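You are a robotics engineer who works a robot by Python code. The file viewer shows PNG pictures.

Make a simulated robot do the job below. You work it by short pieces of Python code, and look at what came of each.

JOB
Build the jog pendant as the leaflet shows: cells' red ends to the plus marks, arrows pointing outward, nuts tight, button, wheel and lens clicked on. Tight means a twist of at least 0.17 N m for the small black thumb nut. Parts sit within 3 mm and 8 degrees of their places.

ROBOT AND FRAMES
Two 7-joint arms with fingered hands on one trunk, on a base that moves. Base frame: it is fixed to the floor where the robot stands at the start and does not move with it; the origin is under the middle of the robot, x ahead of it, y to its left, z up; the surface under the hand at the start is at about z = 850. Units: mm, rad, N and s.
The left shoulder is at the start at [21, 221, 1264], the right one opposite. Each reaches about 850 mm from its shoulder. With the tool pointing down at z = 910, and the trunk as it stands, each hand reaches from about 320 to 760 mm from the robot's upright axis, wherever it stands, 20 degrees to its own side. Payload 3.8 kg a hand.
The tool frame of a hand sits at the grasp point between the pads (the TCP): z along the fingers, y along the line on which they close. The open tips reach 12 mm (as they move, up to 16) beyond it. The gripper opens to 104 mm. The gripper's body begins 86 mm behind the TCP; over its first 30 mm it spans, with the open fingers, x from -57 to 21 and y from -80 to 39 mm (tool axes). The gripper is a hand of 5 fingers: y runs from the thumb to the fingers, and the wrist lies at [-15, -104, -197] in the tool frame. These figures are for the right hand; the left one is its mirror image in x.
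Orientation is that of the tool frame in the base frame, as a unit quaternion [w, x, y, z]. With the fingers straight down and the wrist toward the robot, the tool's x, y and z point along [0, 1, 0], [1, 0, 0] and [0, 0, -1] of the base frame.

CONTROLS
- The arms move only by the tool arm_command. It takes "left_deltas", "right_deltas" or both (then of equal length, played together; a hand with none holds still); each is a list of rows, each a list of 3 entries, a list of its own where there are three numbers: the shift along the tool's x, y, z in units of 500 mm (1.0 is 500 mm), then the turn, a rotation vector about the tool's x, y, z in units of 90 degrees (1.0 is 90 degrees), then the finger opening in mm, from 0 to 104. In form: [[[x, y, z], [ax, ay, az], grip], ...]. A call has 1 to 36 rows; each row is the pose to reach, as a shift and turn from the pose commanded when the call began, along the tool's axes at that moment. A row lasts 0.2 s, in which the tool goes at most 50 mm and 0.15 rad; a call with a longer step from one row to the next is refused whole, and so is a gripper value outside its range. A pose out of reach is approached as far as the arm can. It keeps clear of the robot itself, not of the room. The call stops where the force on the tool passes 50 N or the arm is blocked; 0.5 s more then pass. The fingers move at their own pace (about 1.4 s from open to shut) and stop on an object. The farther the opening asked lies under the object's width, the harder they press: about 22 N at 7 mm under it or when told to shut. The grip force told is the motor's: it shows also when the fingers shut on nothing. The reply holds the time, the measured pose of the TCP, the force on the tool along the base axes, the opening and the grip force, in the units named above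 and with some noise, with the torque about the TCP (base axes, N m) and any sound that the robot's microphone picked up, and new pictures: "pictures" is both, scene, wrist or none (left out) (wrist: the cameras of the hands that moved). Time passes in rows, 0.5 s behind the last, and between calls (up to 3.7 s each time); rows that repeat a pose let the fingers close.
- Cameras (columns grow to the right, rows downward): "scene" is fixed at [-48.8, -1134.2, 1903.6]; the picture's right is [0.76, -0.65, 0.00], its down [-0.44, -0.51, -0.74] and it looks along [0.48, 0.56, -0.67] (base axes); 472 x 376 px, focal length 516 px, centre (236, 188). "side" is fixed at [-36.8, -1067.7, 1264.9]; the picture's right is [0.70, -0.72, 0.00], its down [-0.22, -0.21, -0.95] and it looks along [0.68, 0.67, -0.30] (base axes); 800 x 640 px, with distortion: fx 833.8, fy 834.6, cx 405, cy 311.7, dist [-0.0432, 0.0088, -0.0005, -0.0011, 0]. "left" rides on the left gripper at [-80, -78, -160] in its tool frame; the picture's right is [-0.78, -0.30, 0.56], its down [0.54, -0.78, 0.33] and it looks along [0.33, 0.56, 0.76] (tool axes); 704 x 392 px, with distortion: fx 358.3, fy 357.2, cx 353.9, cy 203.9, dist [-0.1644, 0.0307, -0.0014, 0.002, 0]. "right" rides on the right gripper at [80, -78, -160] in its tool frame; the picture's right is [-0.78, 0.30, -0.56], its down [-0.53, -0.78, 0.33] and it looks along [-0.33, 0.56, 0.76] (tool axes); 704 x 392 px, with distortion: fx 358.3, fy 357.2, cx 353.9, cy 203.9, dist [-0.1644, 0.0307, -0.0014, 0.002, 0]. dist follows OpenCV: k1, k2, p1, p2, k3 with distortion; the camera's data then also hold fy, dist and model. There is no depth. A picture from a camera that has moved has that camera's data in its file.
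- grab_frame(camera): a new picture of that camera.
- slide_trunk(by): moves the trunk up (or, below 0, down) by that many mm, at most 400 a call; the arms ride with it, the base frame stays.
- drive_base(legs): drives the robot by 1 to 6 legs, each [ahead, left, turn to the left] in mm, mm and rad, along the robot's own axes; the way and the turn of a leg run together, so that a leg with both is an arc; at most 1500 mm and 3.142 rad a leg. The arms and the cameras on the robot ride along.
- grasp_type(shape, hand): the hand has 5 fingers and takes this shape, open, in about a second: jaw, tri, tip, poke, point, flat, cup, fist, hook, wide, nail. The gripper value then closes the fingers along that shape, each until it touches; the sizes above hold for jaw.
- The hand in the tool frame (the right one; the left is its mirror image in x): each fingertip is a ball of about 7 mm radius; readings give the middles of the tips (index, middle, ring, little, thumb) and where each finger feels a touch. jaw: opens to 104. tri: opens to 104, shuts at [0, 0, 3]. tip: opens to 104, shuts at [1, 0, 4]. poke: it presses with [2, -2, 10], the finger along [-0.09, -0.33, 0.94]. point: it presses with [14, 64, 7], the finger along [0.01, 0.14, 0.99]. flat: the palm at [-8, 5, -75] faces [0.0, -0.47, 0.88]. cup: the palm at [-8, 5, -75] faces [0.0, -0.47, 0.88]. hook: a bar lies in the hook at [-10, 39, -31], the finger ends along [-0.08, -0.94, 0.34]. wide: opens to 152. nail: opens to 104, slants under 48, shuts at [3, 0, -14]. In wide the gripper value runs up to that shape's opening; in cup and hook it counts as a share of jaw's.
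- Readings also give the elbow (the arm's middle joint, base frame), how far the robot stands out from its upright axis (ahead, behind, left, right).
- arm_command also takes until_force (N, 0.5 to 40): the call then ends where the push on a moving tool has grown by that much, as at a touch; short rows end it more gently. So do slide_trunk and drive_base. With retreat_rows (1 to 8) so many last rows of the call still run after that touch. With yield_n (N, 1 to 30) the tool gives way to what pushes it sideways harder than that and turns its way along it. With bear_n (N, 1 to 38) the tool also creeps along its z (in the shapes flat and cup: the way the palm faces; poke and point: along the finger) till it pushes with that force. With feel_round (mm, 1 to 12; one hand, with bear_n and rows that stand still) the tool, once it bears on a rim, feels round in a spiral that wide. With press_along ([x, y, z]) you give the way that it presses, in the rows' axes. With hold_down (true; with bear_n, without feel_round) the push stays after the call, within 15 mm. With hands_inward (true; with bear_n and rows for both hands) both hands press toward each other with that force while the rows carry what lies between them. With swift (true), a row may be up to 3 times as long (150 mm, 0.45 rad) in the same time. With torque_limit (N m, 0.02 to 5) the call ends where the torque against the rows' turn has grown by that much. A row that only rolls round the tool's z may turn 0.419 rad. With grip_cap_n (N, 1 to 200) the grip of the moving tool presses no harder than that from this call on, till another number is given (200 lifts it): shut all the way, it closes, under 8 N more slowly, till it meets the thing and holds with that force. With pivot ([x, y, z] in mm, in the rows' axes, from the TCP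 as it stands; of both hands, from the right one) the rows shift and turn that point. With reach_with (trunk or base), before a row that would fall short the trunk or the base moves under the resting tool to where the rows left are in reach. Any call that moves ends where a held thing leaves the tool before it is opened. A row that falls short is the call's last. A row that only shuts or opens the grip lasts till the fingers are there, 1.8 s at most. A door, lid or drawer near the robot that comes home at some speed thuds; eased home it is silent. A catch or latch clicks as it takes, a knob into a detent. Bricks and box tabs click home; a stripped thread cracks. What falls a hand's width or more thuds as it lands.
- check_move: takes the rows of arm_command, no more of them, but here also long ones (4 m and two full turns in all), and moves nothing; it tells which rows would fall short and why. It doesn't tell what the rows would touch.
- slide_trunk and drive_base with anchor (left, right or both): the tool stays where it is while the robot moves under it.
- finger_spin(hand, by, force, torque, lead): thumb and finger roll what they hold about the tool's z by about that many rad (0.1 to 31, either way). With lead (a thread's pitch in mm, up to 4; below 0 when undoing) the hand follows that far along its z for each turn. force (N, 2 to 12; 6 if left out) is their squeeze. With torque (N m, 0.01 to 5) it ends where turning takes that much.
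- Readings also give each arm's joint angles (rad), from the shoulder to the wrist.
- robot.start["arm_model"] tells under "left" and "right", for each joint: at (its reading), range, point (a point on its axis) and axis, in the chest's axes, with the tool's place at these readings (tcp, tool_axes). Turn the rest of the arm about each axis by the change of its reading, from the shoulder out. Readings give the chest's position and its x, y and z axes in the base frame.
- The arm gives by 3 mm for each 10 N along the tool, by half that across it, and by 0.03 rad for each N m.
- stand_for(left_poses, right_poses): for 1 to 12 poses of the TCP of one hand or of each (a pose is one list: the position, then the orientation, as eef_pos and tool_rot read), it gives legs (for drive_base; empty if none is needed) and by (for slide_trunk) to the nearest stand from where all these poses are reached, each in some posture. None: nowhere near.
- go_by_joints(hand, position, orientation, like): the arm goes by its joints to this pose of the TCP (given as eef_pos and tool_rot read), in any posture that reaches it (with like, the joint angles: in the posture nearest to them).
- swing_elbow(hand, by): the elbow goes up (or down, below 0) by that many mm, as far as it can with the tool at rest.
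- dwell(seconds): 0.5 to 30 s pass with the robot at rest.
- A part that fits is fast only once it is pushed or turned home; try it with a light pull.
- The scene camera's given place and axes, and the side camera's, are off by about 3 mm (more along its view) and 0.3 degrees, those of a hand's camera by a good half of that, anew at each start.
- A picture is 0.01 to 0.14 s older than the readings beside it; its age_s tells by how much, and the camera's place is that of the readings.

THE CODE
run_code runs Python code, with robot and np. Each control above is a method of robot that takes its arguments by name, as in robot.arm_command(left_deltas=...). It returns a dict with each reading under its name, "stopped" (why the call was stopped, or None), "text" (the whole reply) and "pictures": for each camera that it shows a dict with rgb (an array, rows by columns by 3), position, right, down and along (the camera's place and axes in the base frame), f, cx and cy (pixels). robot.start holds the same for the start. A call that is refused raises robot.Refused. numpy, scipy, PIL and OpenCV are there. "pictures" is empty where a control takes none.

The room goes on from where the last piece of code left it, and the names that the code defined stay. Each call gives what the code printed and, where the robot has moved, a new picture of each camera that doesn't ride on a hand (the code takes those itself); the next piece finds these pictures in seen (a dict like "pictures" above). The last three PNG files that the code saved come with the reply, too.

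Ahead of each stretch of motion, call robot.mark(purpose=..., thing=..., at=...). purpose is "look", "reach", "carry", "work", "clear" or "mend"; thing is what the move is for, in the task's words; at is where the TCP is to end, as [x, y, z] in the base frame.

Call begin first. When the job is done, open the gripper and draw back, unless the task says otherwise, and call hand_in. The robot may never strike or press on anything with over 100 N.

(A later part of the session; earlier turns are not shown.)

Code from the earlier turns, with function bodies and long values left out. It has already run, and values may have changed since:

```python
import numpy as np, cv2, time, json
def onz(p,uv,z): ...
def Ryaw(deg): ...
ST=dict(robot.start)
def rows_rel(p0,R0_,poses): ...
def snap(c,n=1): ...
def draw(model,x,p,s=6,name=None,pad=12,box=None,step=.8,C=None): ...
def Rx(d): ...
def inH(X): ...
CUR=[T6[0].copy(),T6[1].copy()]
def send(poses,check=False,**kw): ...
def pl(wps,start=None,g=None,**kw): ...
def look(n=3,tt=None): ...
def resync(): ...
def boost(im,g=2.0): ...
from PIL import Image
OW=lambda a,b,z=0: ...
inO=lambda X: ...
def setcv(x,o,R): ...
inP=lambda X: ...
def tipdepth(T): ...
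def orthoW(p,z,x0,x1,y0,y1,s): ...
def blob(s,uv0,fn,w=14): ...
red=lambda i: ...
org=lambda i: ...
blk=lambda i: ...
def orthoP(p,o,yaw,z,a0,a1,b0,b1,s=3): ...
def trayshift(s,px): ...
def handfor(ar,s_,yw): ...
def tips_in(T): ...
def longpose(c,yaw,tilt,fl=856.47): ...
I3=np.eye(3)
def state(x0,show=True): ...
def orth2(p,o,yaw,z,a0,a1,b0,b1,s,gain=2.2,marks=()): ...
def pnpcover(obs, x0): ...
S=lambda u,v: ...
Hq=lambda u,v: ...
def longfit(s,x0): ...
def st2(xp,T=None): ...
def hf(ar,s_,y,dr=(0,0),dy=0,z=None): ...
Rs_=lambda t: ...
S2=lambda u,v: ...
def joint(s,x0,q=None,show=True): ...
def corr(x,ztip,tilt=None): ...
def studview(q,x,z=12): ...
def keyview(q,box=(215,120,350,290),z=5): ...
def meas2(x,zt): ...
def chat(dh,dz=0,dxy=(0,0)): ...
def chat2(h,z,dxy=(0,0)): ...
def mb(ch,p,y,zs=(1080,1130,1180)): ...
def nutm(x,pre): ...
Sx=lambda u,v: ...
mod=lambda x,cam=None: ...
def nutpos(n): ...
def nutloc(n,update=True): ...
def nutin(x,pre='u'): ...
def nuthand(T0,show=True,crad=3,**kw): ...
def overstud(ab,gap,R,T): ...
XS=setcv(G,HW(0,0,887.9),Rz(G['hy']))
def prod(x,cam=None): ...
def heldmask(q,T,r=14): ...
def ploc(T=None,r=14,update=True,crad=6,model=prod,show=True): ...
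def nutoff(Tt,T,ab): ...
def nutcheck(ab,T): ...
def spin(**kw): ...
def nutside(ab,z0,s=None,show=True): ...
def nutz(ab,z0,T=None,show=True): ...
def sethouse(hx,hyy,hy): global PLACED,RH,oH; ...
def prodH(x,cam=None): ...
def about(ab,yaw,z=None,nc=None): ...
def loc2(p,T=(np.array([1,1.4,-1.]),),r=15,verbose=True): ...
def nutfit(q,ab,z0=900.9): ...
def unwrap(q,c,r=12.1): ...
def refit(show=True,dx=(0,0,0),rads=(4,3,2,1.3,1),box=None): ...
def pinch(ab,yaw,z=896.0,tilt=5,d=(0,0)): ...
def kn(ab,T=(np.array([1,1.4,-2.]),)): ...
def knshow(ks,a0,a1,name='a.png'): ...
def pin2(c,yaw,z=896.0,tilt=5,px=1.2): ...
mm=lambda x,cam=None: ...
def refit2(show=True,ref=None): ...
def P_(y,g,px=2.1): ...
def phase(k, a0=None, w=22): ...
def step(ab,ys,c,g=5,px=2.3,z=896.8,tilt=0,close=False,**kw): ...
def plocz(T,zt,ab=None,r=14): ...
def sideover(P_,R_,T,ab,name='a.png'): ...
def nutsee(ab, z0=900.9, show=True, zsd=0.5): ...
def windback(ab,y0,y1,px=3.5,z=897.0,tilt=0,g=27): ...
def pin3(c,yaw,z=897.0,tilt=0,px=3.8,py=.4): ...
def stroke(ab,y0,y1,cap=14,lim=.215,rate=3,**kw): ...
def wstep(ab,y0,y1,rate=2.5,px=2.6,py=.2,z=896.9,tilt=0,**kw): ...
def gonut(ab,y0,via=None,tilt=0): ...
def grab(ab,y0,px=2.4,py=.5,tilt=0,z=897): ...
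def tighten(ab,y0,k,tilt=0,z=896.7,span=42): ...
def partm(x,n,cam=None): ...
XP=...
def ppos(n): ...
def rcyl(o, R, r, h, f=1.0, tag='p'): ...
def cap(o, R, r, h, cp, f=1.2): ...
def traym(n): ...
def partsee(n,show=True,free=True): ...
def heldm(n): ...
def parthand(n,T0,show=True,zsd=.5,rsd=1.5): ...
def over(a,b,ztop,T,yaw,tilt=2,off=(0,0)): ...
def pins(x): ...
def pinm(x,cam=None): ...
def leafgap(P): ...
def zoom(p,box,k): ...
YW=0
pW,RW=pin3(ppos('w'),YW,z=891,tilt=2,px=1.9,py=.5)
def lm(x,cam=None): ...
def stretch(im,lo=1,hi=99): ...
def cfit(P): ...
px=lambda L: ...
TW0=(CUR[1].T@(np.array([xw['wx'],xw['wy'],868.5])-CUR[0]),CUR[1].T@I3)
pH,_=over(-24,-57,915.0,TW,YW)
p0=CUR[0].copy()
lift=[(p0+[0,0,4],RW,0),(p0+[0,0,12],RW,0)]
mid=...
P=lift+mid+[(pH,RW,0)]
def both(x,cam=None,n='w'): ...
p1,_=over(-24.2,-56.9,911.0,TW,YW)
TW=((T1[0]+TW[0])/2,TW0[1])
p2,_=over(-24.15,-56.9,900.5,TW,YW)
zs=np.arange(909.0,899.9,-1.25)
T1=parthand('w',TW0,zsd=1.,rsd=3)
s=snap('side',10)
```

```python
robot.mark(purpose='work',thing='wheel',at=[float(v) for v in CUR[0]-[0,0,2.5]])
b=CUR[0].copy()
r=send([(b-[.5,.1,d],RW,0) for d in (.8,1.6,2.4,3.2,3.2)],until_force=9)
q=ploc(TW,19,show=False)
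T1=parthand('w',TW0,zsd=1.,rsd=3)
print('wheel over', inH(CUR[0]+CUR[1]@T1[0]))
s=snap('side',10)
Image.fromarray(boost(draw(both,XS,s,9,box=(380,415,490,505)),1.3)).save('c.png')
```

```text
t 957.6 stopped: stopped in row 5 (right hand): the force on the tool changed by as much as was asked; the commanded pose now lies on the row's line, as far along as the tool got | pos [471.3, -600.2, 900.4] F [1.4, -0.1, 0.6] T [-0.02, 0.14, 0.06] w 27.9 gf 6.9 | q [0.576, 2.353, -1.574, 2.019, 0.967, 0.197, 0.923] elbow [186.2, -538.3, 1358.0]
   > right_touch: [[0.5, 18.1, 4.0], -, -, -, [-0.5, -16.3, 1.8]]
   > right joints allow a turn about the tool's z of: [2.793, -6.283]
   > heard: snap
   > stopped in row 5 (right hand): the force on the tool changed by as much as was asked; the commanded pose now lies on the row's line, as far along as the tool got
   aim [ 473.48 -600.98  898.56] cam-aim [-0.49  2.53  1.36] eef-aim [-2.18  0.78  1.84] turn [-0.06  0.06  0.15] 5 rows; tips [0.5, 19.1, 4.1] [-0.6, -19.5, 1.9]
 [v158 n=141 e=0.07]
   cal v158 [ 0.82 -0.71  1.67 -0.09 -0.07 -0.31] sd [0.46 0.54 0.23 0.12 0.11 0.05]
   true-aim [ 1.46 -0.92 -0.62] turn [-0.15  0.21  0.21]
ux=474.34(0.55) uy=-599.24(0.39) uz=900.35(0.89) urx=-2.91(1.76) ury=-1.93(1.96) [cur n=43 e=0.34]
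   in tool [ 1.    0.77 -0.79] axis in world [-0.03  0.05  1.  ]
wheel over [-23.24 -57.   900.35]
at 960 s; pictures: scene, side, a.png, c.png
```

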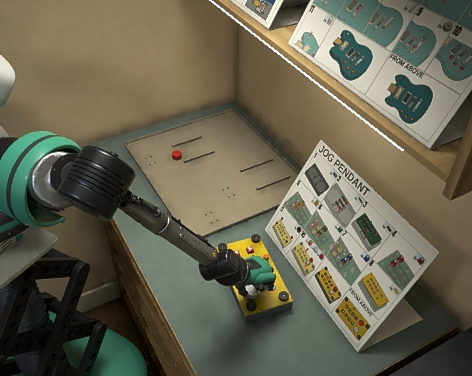

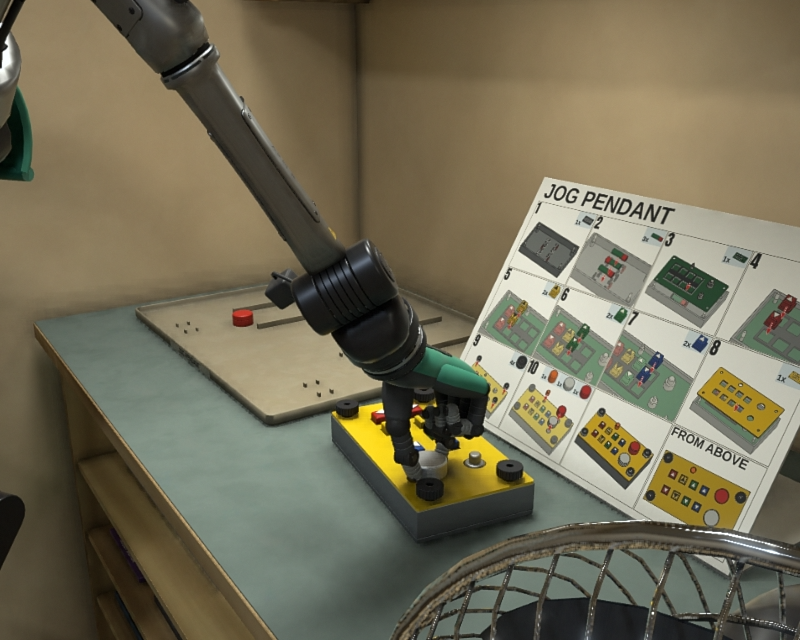

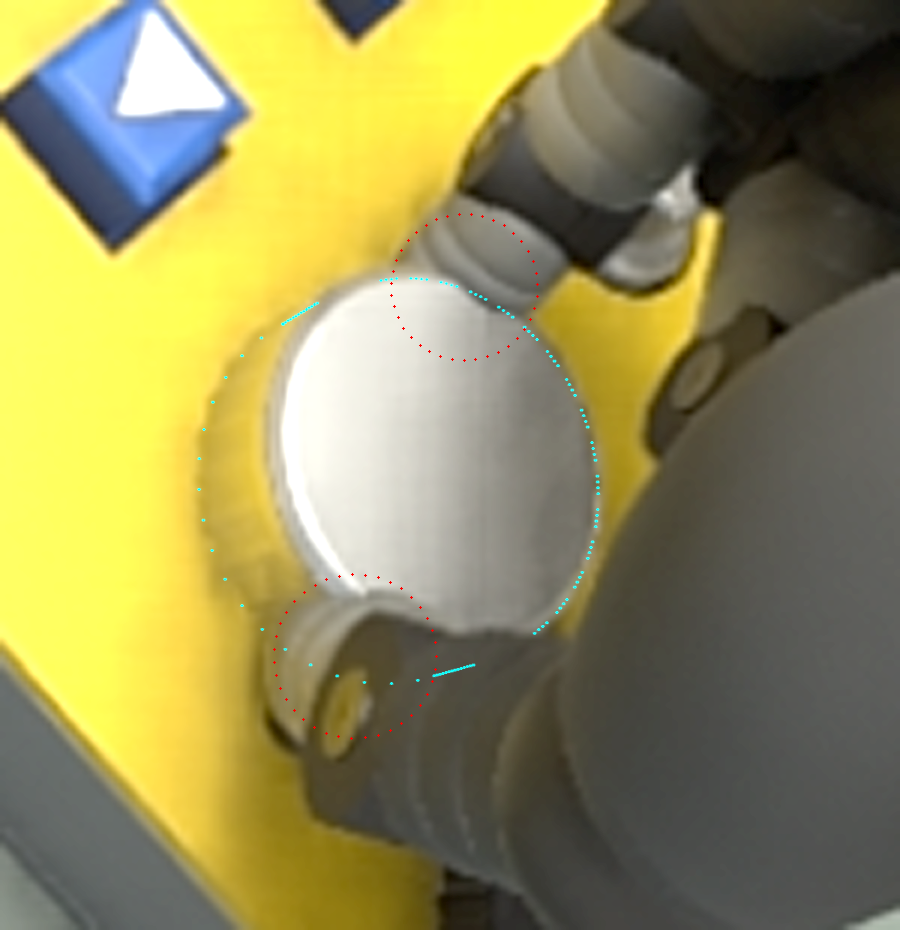

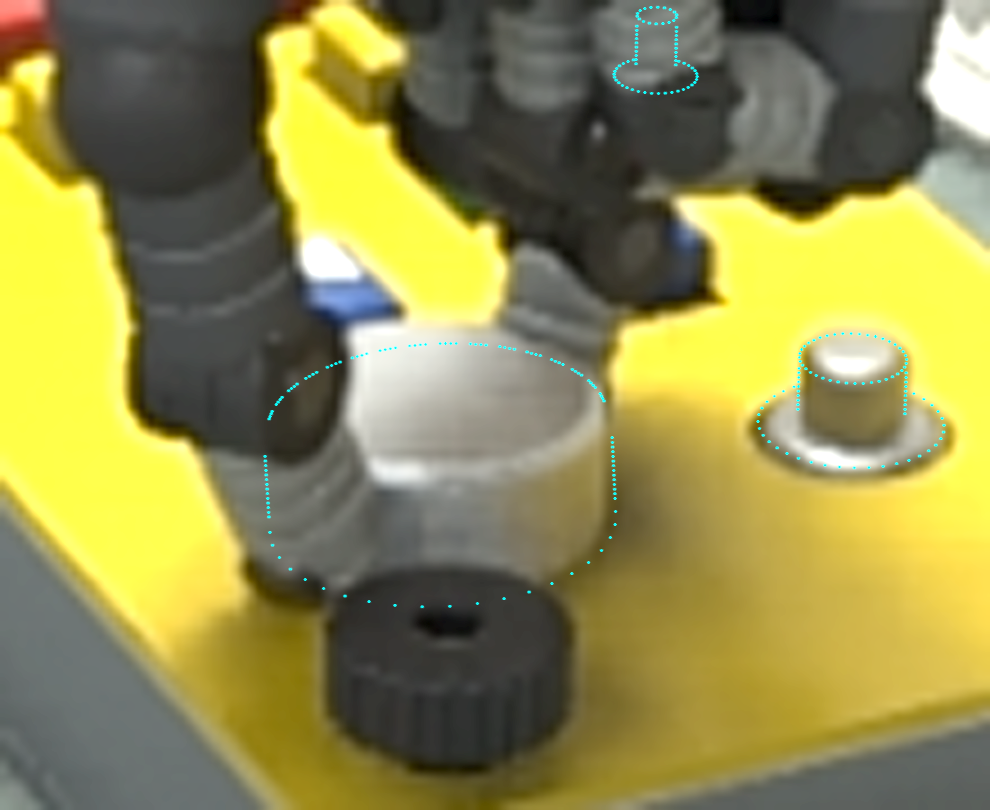

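```python
b=CUR[0].copy()
r=send([(b+[0,0,d],RW,0) for d in (1.,2.,2.,2.)])
q=ploc(TW,19,show=False)
s=snap('side',10)
Image.fromarray(boost(draw(both,XS,s,9,box=(380,415,490,505)),1.3)).save('c.png')
```

```text
t 960.7 stopped: None | pos [471.0, -600.1, 900.7] F [-1.0, 0.2, -0.4] T [0.03, -0.01, 0.0] w 22.9 gf 7.3 | q [0.576, 2.356, -1.574, 2.023, 0.969, 0.197, 0.923] elbow [186.5, -535.3, 1359.1]
   > right_mean force: [0.02, -0.03, -1.2]
   > right_touch: [[1.3, 16.8, 4.1], -, -, -, [-0.9, -17.0, 2.9]]
   > right joints allow a turn about the tool's z of: [2.793, -6.283]
   aim [ 473.6  -600.25  901.54] cam-aim [-0.12  0.31 -2.13] eef-aim [-2.6   0.15 -0.84] turn [-0.06  0.07  0.02] 4 rows; tips [0.5, 19.1, 4.1] [-0.7, -20.0, 2.7]
 [v159 n=154 e=0.12]
   cal v159 [-1.21  0.65  1.48 -0.07  0.01 -0.35] sd [0.46 0.51 0.21 0.11 0.11 0.05]
   true-aim [-0.14 -0.22 -1.94] turn [-0.23  0.17  0.21]
at 961 s; pictures: scene, side, c.png
```

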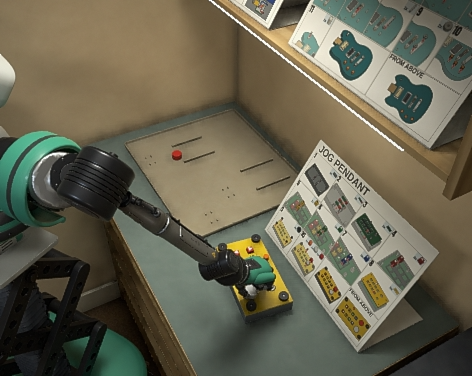

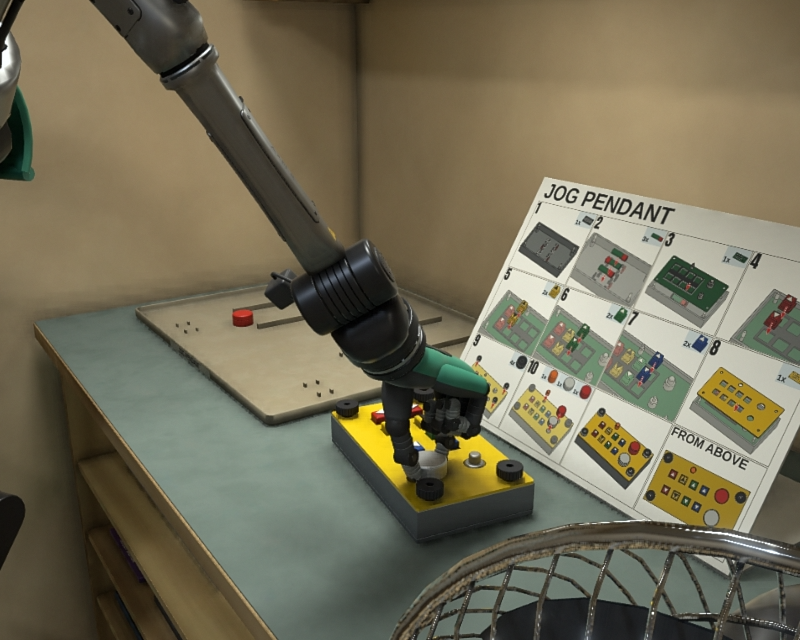

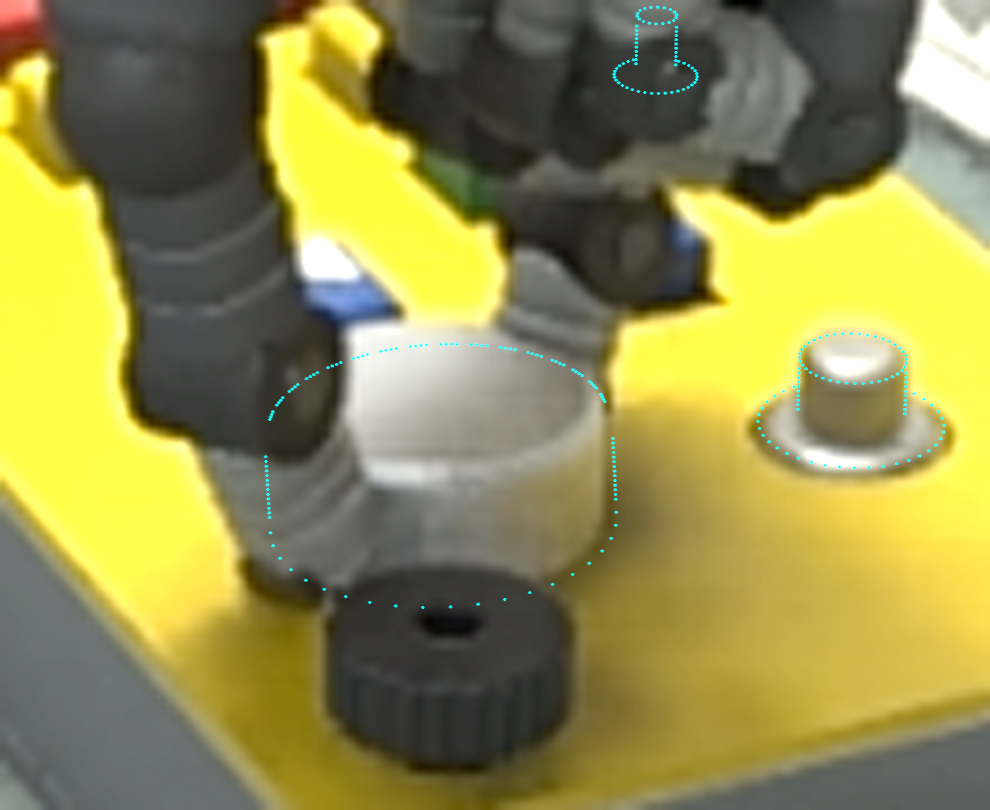

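```python
for uv in[(235,308),(293,299),(258,324),(320,313)]: print(onz(s,uv,862).round(0))
print(ppos('b'))
YB=28
pB,RB=pin3(ppos('b'),YB,z=895,tilt=2,px=1.7,py=.5)
b=CUR[0].copy()
rel=[(b,RW,45),(b+[0,0,8],RW,45),(b+[0,0,22],RW,45)]
way=pl([(b+[6,16,46],RW,45),((545,-400,950),Ryaw(12)@Rx(-2),45),(pB+[-12,-40,35],RB,45),(pB,RB,45)],start=(rel[-1][0],RW),g=45,v=42,rnd=18)
print(len(way),leafgap(way)); print(np.array([p for p,_,_ in way]).round(0).tolist())
print(robot.check_move(right_deltas=rows_rel(CUR[0],CUR[1],[(np.array(p,float),R,g) for p,R,g in rel+way]))['text'][:300])
print(ST['left_eef_pos'],ST['left_elbow'])
```

```text
[694.  29. 862.]
[791.   1. 862.]
[671. -65. 862.]
[773. -91. 862.]
[666.58 -30.47 872.71]
17 [119. 120. 116. 112. 108. 105. 102. 113. 136. 167. 194. 223. 254. 285. 314. 335. 343.]
[[478.0, -589.0, 937.0], [490.0, -555.0, 946.0], [503.0, -518.0, 947.0], [516.0, -481.0, 948.0], [529.0, -444.0, 949.0], [543.0, -407.0, 950.0], [555.0, -369.0, 948.0], [568.0, -332.0, 946.0], [580.0, -295.0, 944.0], [593.0, -258.0, 942.0], [605.0, -221.0, 941.0], [618.0, -183.0, 939.0], [630.0, -146.0, 937.0], [643.0, -109.0, 935.0], [655.0, -72.0, 930.0], [664.0, -42.0, 907.0], [667.0, -32.0, 898.0]]
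every row is in reach
right fingertips at the last pose, as now bent (base frame): [[683.0, -21.0, 895.0], [666.0, -40.0, 958.0], [672.0, -56.0, 965.0], [677.0, -67.0, 969.0], [649.0, -41.0, 895.0]]
[196.7, 158.5, 693.9] [-203.4, 108.3, 1029.4]
at 961 s; pictures: scene, side
```

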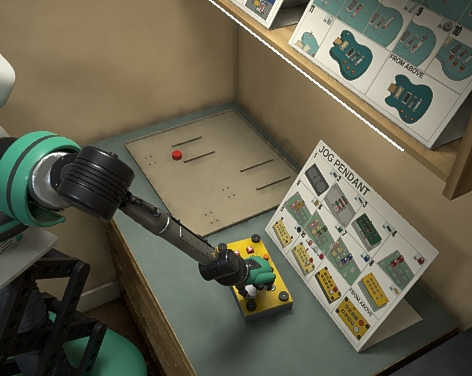

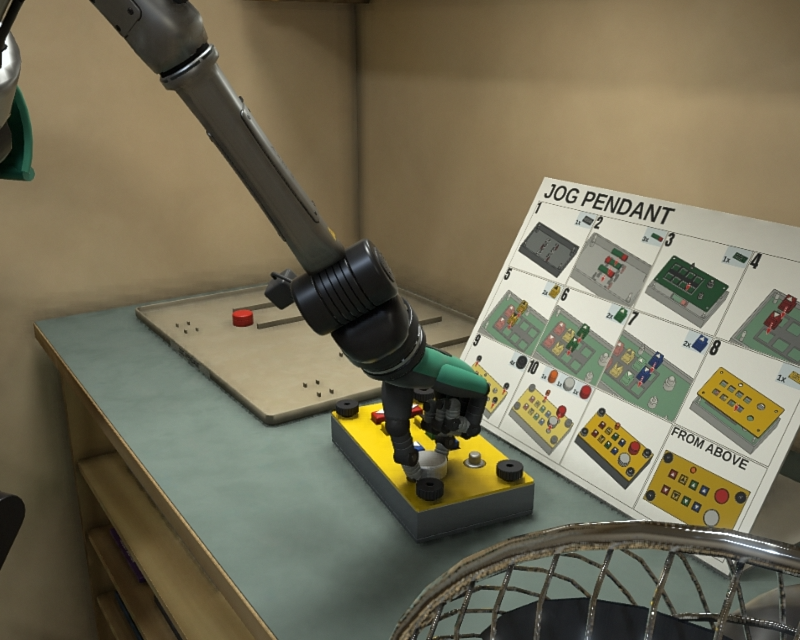

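```python
robot.mark(purpose='clear',thing='wheel',at=[float(v) for v in rel[-1][0]])
r=send(rel)
s=snap('side',8); Image.fromarray(boost(zoom(s,(380,415,490,505),9),1.3)).save('b.png')
robot.mark(purpose='reach',thing='button',at=[float(v) for v in pB-[0,0,26]])
r=send(way+[way[-1]],check=True); resync()
xb=partsee('b',show=False)
q=look(6)
Image.fromarray(boost(draw(traym('b'),xb,q,5,box=(220,170,430,370)),1.5)).save('a.png')
s=snap('side',8); Image.fromarray(boost(draw(traym('b'),xb,s,10,box=(200,275,285,345)),1.4)).save('c.png')
```

```text
t 963.3 stopped: None | pos [471.3, -599.6, 922.9] F [0.5, -0.5, 0.3] T [-0.01, -0.02, 0.0] w 43.2 gf 0.1 | q [0.485, 2.424, -1.518, 2.044, 0.96, 0.251, 0.991] elbow [190.4, -517.9, 1384.6]
   > right joints allow a turn about the tool's z of: [2.793, -6.283]
   aim [ 473.47 -600.47  921.61] cam-aim [-0.96  0.87  2.25] eef-aim [-2.17  0.87  1.29] turn [-0.13  0.03  0.11] 3 rows; tips [0.1, 28.6, 4.6] [-0.3, -30.2, 2.2]
t 967.2 stopped: None | pos [666.0, -30.9, 898.5] F [-0.3, 0.2, -0.6] T [0.03, -0.06, 0.03] w 43.2 gf 0.1 | q [0.831, 0.632, -0.799, 1.733, 0.557, -1.271, 0.634] elbow [410.7, -371.3, 1025.3]
   > right joints allow a turn about the tool's z of: [1.396, -2.094]
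   aim [666.86 -32.25 897.68] cam-aim [0.75 0.78 0.74] eef-aim [-0.86  1.35  0.82] turn [-0.2   0.11 -0.09] 18 rows; tips [0.1, 28.6, 4.6] [-0.3, -30.2, 2.2]
bx=664.31(0.21) by=-30.06(0.10) bz=872.74(0.50) br=15.98(0.12) [cur n=106 e=0.19]
at 967 s; pictures: scene, side, b.png, a.png, c.png
```

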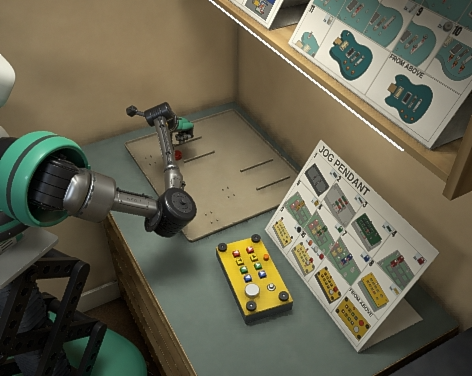

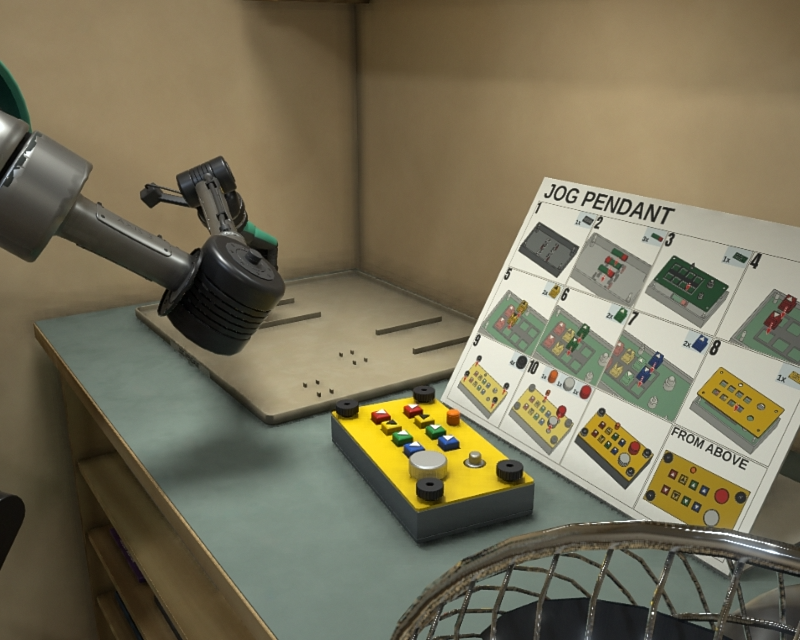

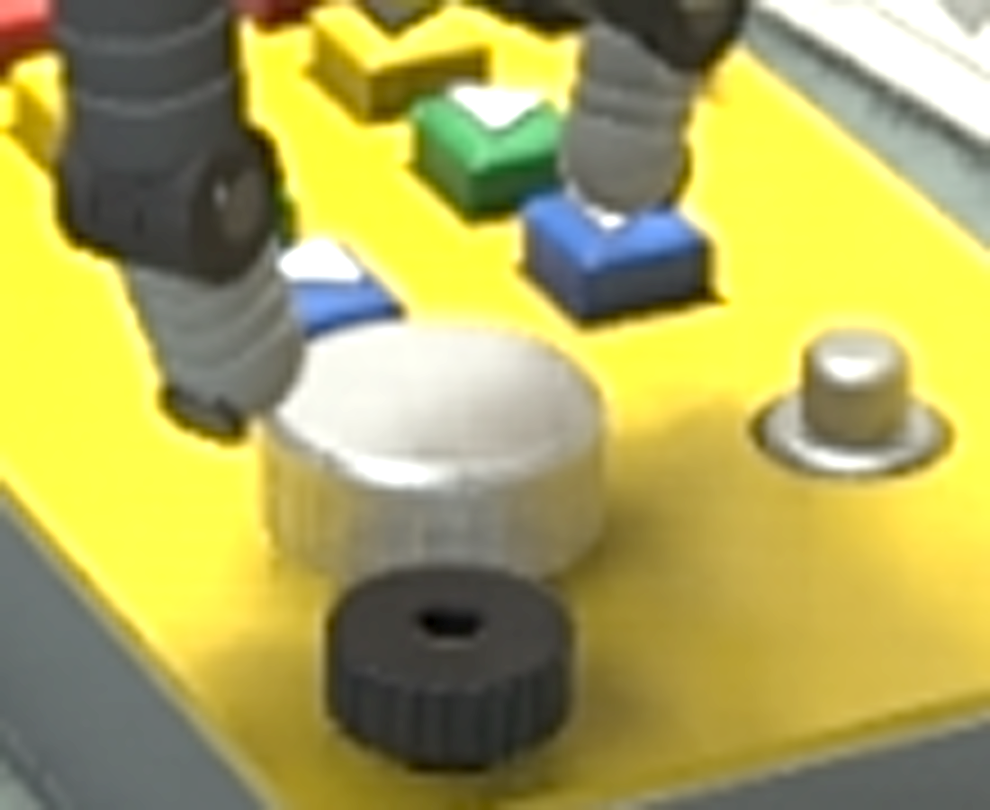

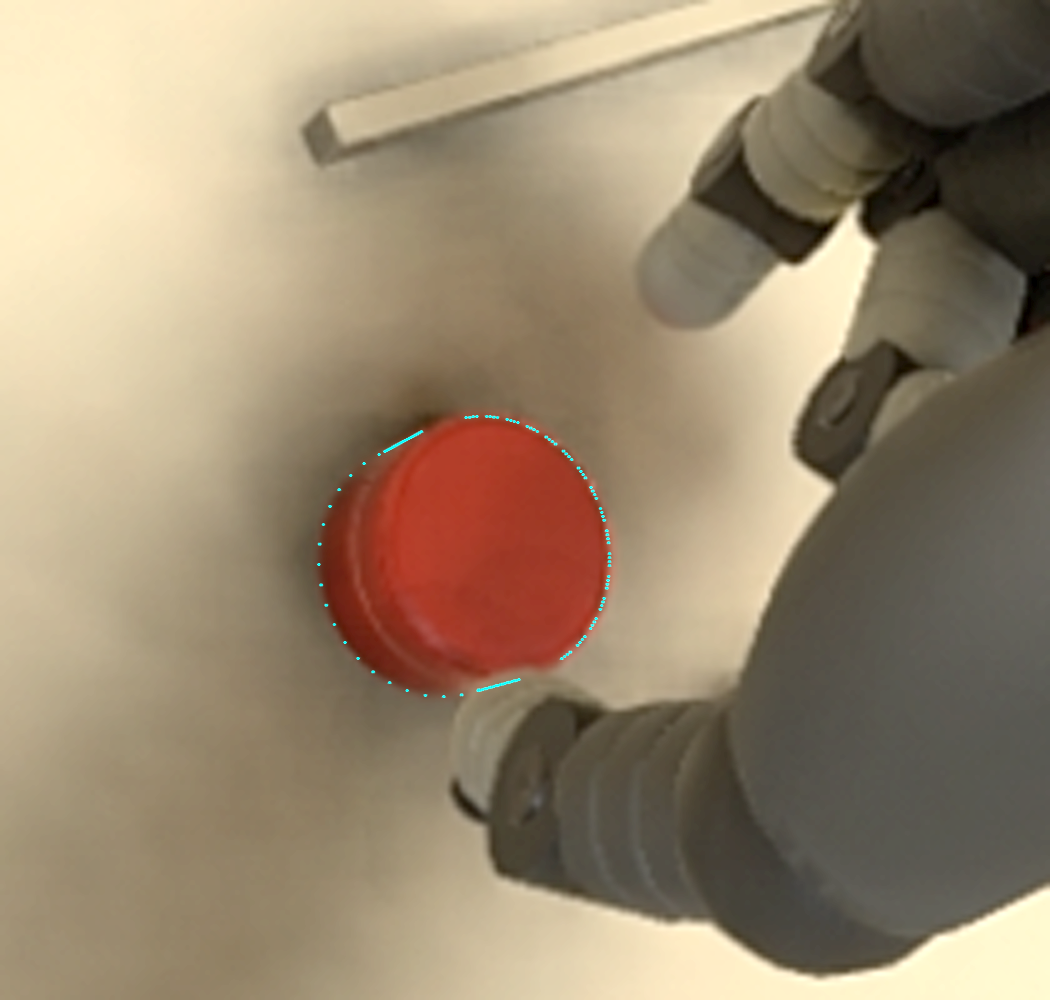

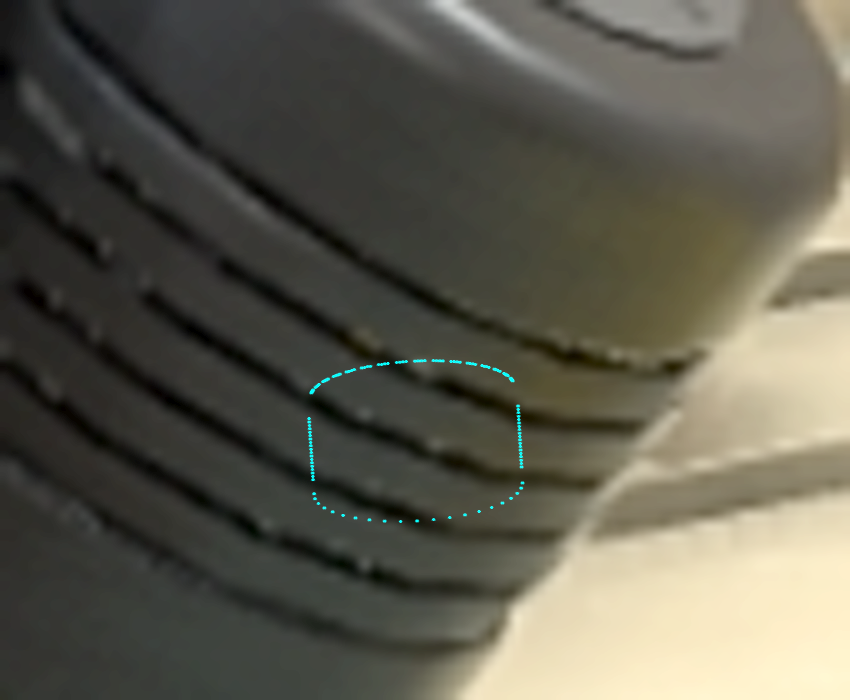

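```python
XP.update(bx=xb['bx'],by=xb['by'],bz=872.7,br=16.0)
pg,_=pin3(ppos('b'),YB,z=866.2,tilt=2,px=1.5,py=.6)
print(pg)
b=CUR[0].copy()
P=[(np.r_[(b[:2]+2*pg[:2])/3,890],RB,45),(np.r_[pg[:2],881],RB,45),(np.r_[pg[:2],874],RB,45),(np.r_[pg[:2],870.5],RB,45),(pg,RB,45),(pg,RB,45)]
r=send(P,until_force=3)
xb=partsee('b',show=False,free=False)
q=look(6)
print('button in tool',CUR[1].T@(np.array([xb['bx'],xb['by'],872.7])-CUR[0]))
Image.fromarray(boost(draw(traym('b'),xb,q,5,box=(240,170,450,370)),1.5)).save('a.png')
```

```text
[664.4  -31.71 868.88]
t 968.9 stopped: None | pos [664.5, -31.0, 868.7] F [0.1, 0.5, 0.2] T [0.0, -0.01, 0.0] w 43.2 gf 0.0 | q [0.798, 0.635, -0.834, 1.709, 0.524, -1.204, 0.656] elbow [404.5, -375.8, 1020.9]
   > right joints allow a turn about the tool's z of: [2.269, -2.094]
   aim [664.4  -31.71 868.88] cam-aim [1.33 0.46 1.85] eef-aim [ 0.1   0.71 -0.18] turn [-0.09  0.07 -0.02] 6 rows; tips [0.1, 28.6, 4.6] [-0.3, -30.2, 2.2]
bx=663.50(0.08) by=-29.96(0.07) [cur n=106 e=0.17]
button in tool [ 1.97  0.16 -3.82]
at 969 s; pictures: scene, side, a.png
```

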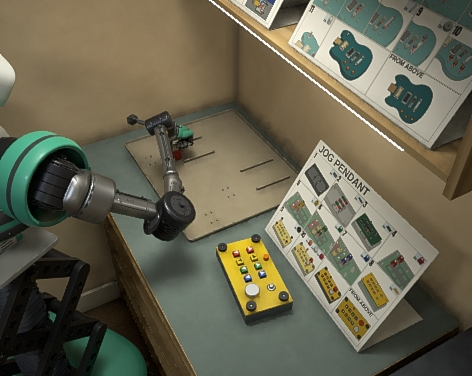

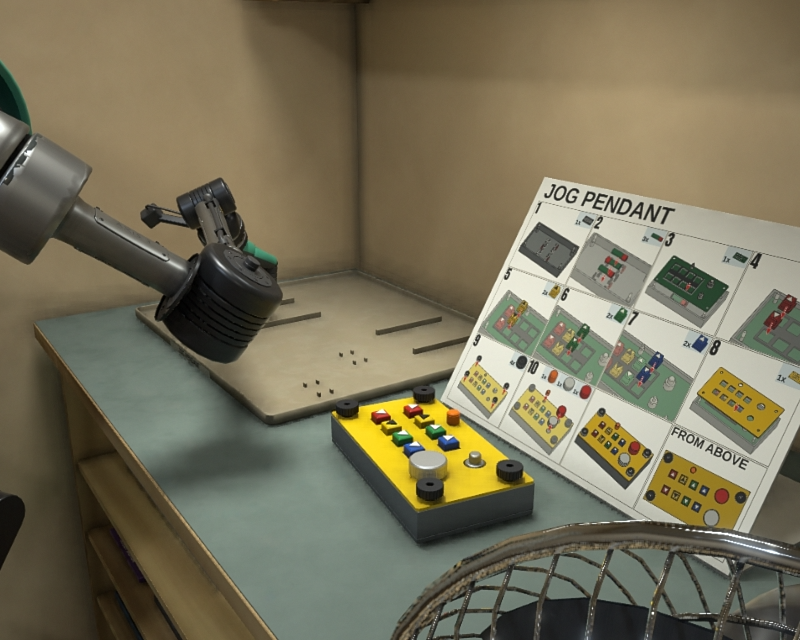

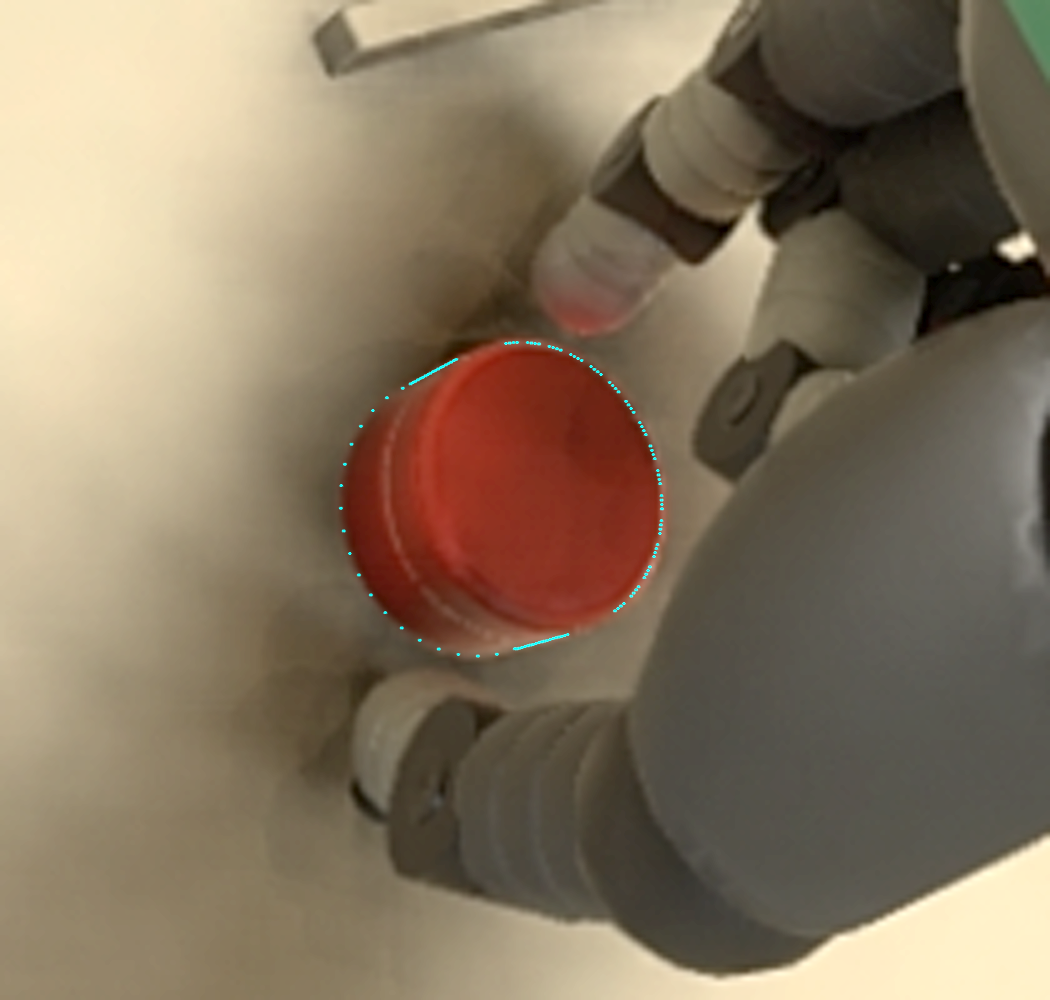

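```python
b=CUR[0].copy()
r=send([(b,RB,0),(b,RB,0),(b,RB,0)],grip_cap_n=7)
TB0=(CUR[1].T@(np.array([xb['bx'],xb['by'],872.7])-CUR[0]),CUR[1].T@I3)
TB=parthand('b',TB0)
TB=(TB[0],TB0[1])
pH,_=over(26,-57,919.5,TB,YB)
p0=CUR[0].copy()
lift=[(p0+[0,0,4],RB,0),(p0+[0,0,12],RB,0)]
mid=pl([(p0+[-4,-14,62],RB,0),((575,-400,945),RB,0),(pH+[6,24,24],RB,0),(pH,RB,0)],start=(lift[-1][0],RB),v=38,rnd=16)
P=lift+mid+[(pH,RB,0)]
print(len(P),leafgap(P)); print(np.array([p for p,_,_ in P]).round(0).tolist())
```

```text
t 970.8 stopped: None | pos [664.5, -30.8, 869.0] F [-0.2, -0.2, 0.4] T [0.01, 0.02, 0.01] w 22.6 gf 7.0 | q [0.798, 0.635, -0.834, 1.709, 0.524, -1.204, 0.656] elbow [404.5, -375.8, 1020.9]
   > right_mean force: [-0.04, 0.43, 0.2]
   > right_touch: [[0.5, 13.9, 4.6], -, -, -, [0.1, -18.0, 3.3]]
   > right joints allow a turn about the tool's z of: [2.269, -2.094]
   aim [664.4  -31.71 868.88] cam-aim [1.33 0.65 2.2 ] eef-aim [0.1  0.91 0.12] turn [-0.06  0.04 -0.01] 3 rows; tips [-0.6, 18.1, 4.7] [-0.2, -23.1, 3.0]
ux=662.04(0.38) uy=-30.53(0.18) uz=872.44(0.39) urx=-0.61(1.01) ury=0.05(1.27) [cur n=68 e=0.12]
   in tool [ 2.15 -1.4  -3.61] axis in world [0.   0.01 1.  ]
22 [338. 340. 339. 333. 302. 272. 243. 212. 182. 155. 132. 107.  83.  71.  70.  68.  67.  66.  65.  56.  52.  52.]
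[[664.0, -32.0, 873.0], [664.0, -32.0, 881.0], [663.0, -37.0, 898.0], [659.0, -51.0, 930.0], [651.0, -86.0, 932.0], [642.0, -121.0, 934.0], [634.0, -157.0, 935.0], [625.0, -192.0, 937.0], [617.0, -227.0, 938.0], [608.0, -262.0, 940.0], [600.0, -297.0, 941.0], [591.0, -333.0, 942.0], [583.0, -368.0, 944.0], [574.0, -403.0, 945.0], [566.0, -438.0, 944.0], [557.0, -473.0, 943.0], [549.0, -509.0, 942.0], [541.0, -544.0, 941.0], [532.0, -579.0, 940.0], [525.0, -609.0, 925.0], [523.0, -618.0, 916.0], [523.0, -618.0, 916.0]]
at 971 s; pictures: scene, side, a.png
```

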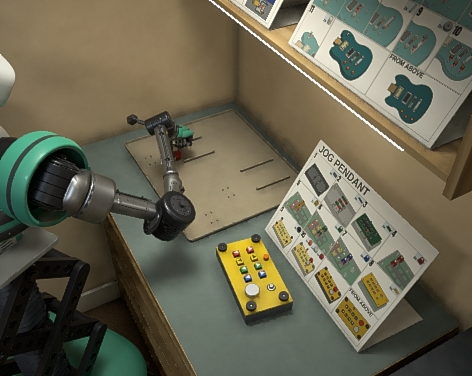

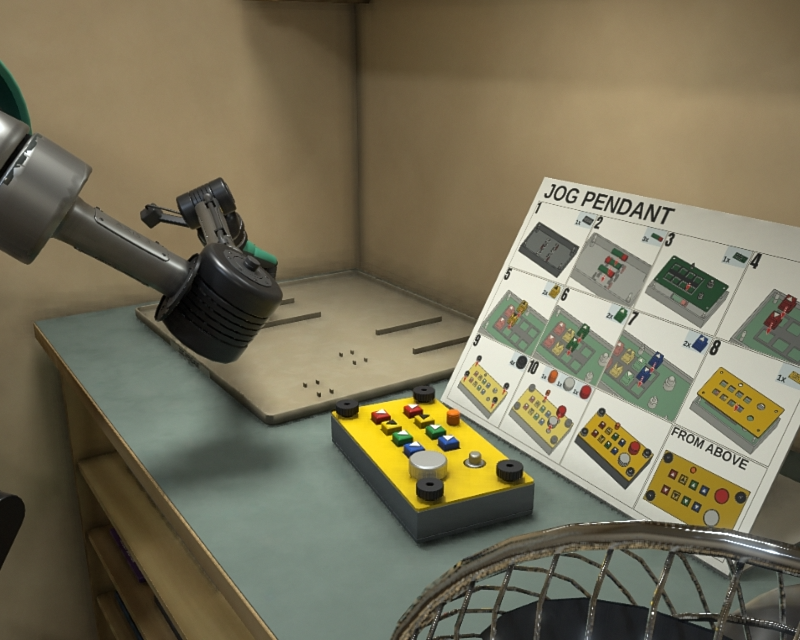

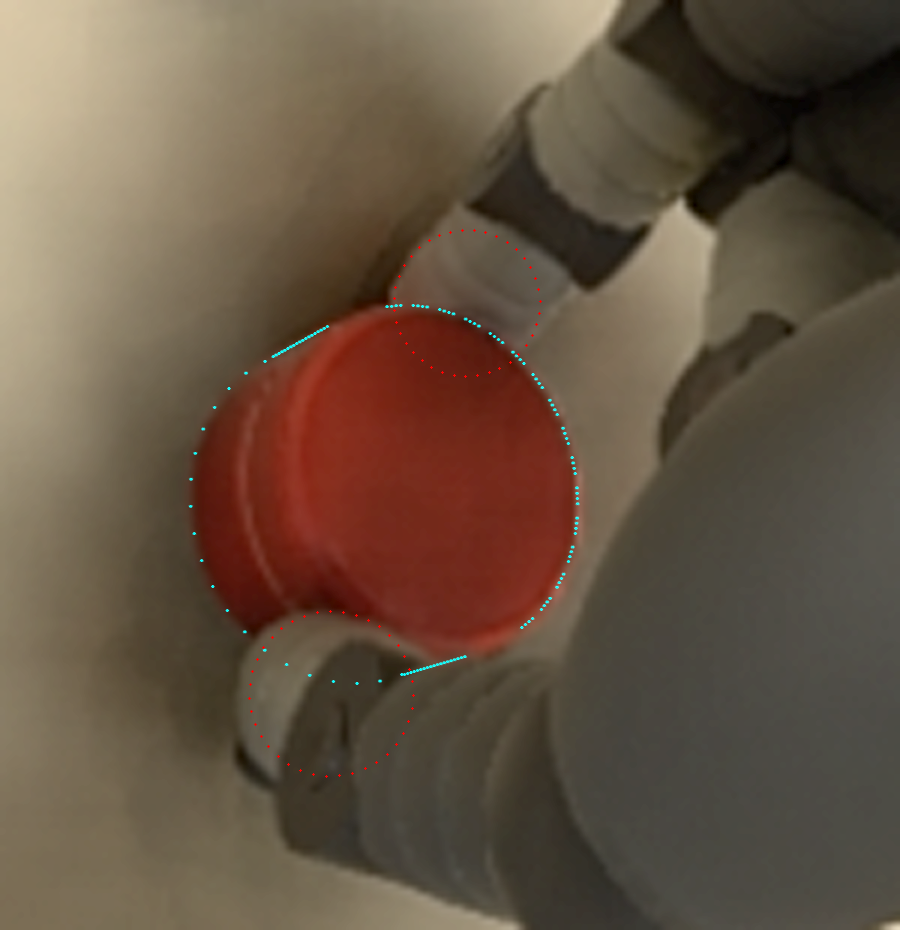

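```python
robot.mark(purpose='carry',thing='button',at=[float(v) for v in pH-[0,0,14]])
r=send(P,check=True)
resync()
q=ploc(TB,17)
T1=parthand('b',TB)
print('button over', inH(CUR[0]+CUR[1]@T1[0]))
bothb=lambda x,cam=None:both(x,cam,'b')
s=snap('side',10)
Image.fromarray(boost(draw(bothb,XS,s,9,box=(410,400,530,500)),1.3)).save('c.png')
```

```text
t 975.7 stopped: None | pos [521.7, -615.9, 917.5] F [0.1, -0.2, -0.4] T [0.01, -0.01, 0.0] w 22.6 gf 7.0 | q [1.351, 2.187, -1.716, 1.63, 2.412, -0.749, -1.145] elbow [144.0, -578.9, 1236.9]
   > right_touch: [[-1.2, 13.8, 4.7], -, -, -, [-1.1, -17.3, 3.7]]
   > right joints allow a turn about the tool's z of: [1.222, -2.269]
   aim [ 522.57 -618.31  915.94] cam-aim [0.06 0.66 0.87] eef-aim [-0.87  2.41  1.56] turn [-0.13  0.04 -0.01] 22 rows; tips [-0.6, 18.1, 4.7] [-1.2, -22.3, 3.2]
 [v160 n=176 e=0.19]
   cal v160 [ 1.91 -1.23  1.03 -0.18 -0.07 -0.24] sd [0.38 0.56 0.15 0.12 0.1  0.06]
   true-aim [ 1.99 -0.53  0.58] turn [-0.24  0.16  0.11]
ux=521.59(0.38) uy=-617.93(0.18) uz=920.77(0.40) urx=-0.87(0.91) ury=-0.61(1.33) [cur n=56 e=0.09]
   in tool [ 1.69 -2.11 -3.74] axis in world [-0.01  0.01  1.  ]
button over [ 27.57 -57.25 920.77]
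at 976 s; pictures: scene, side, b.png, a.png, c.png
```

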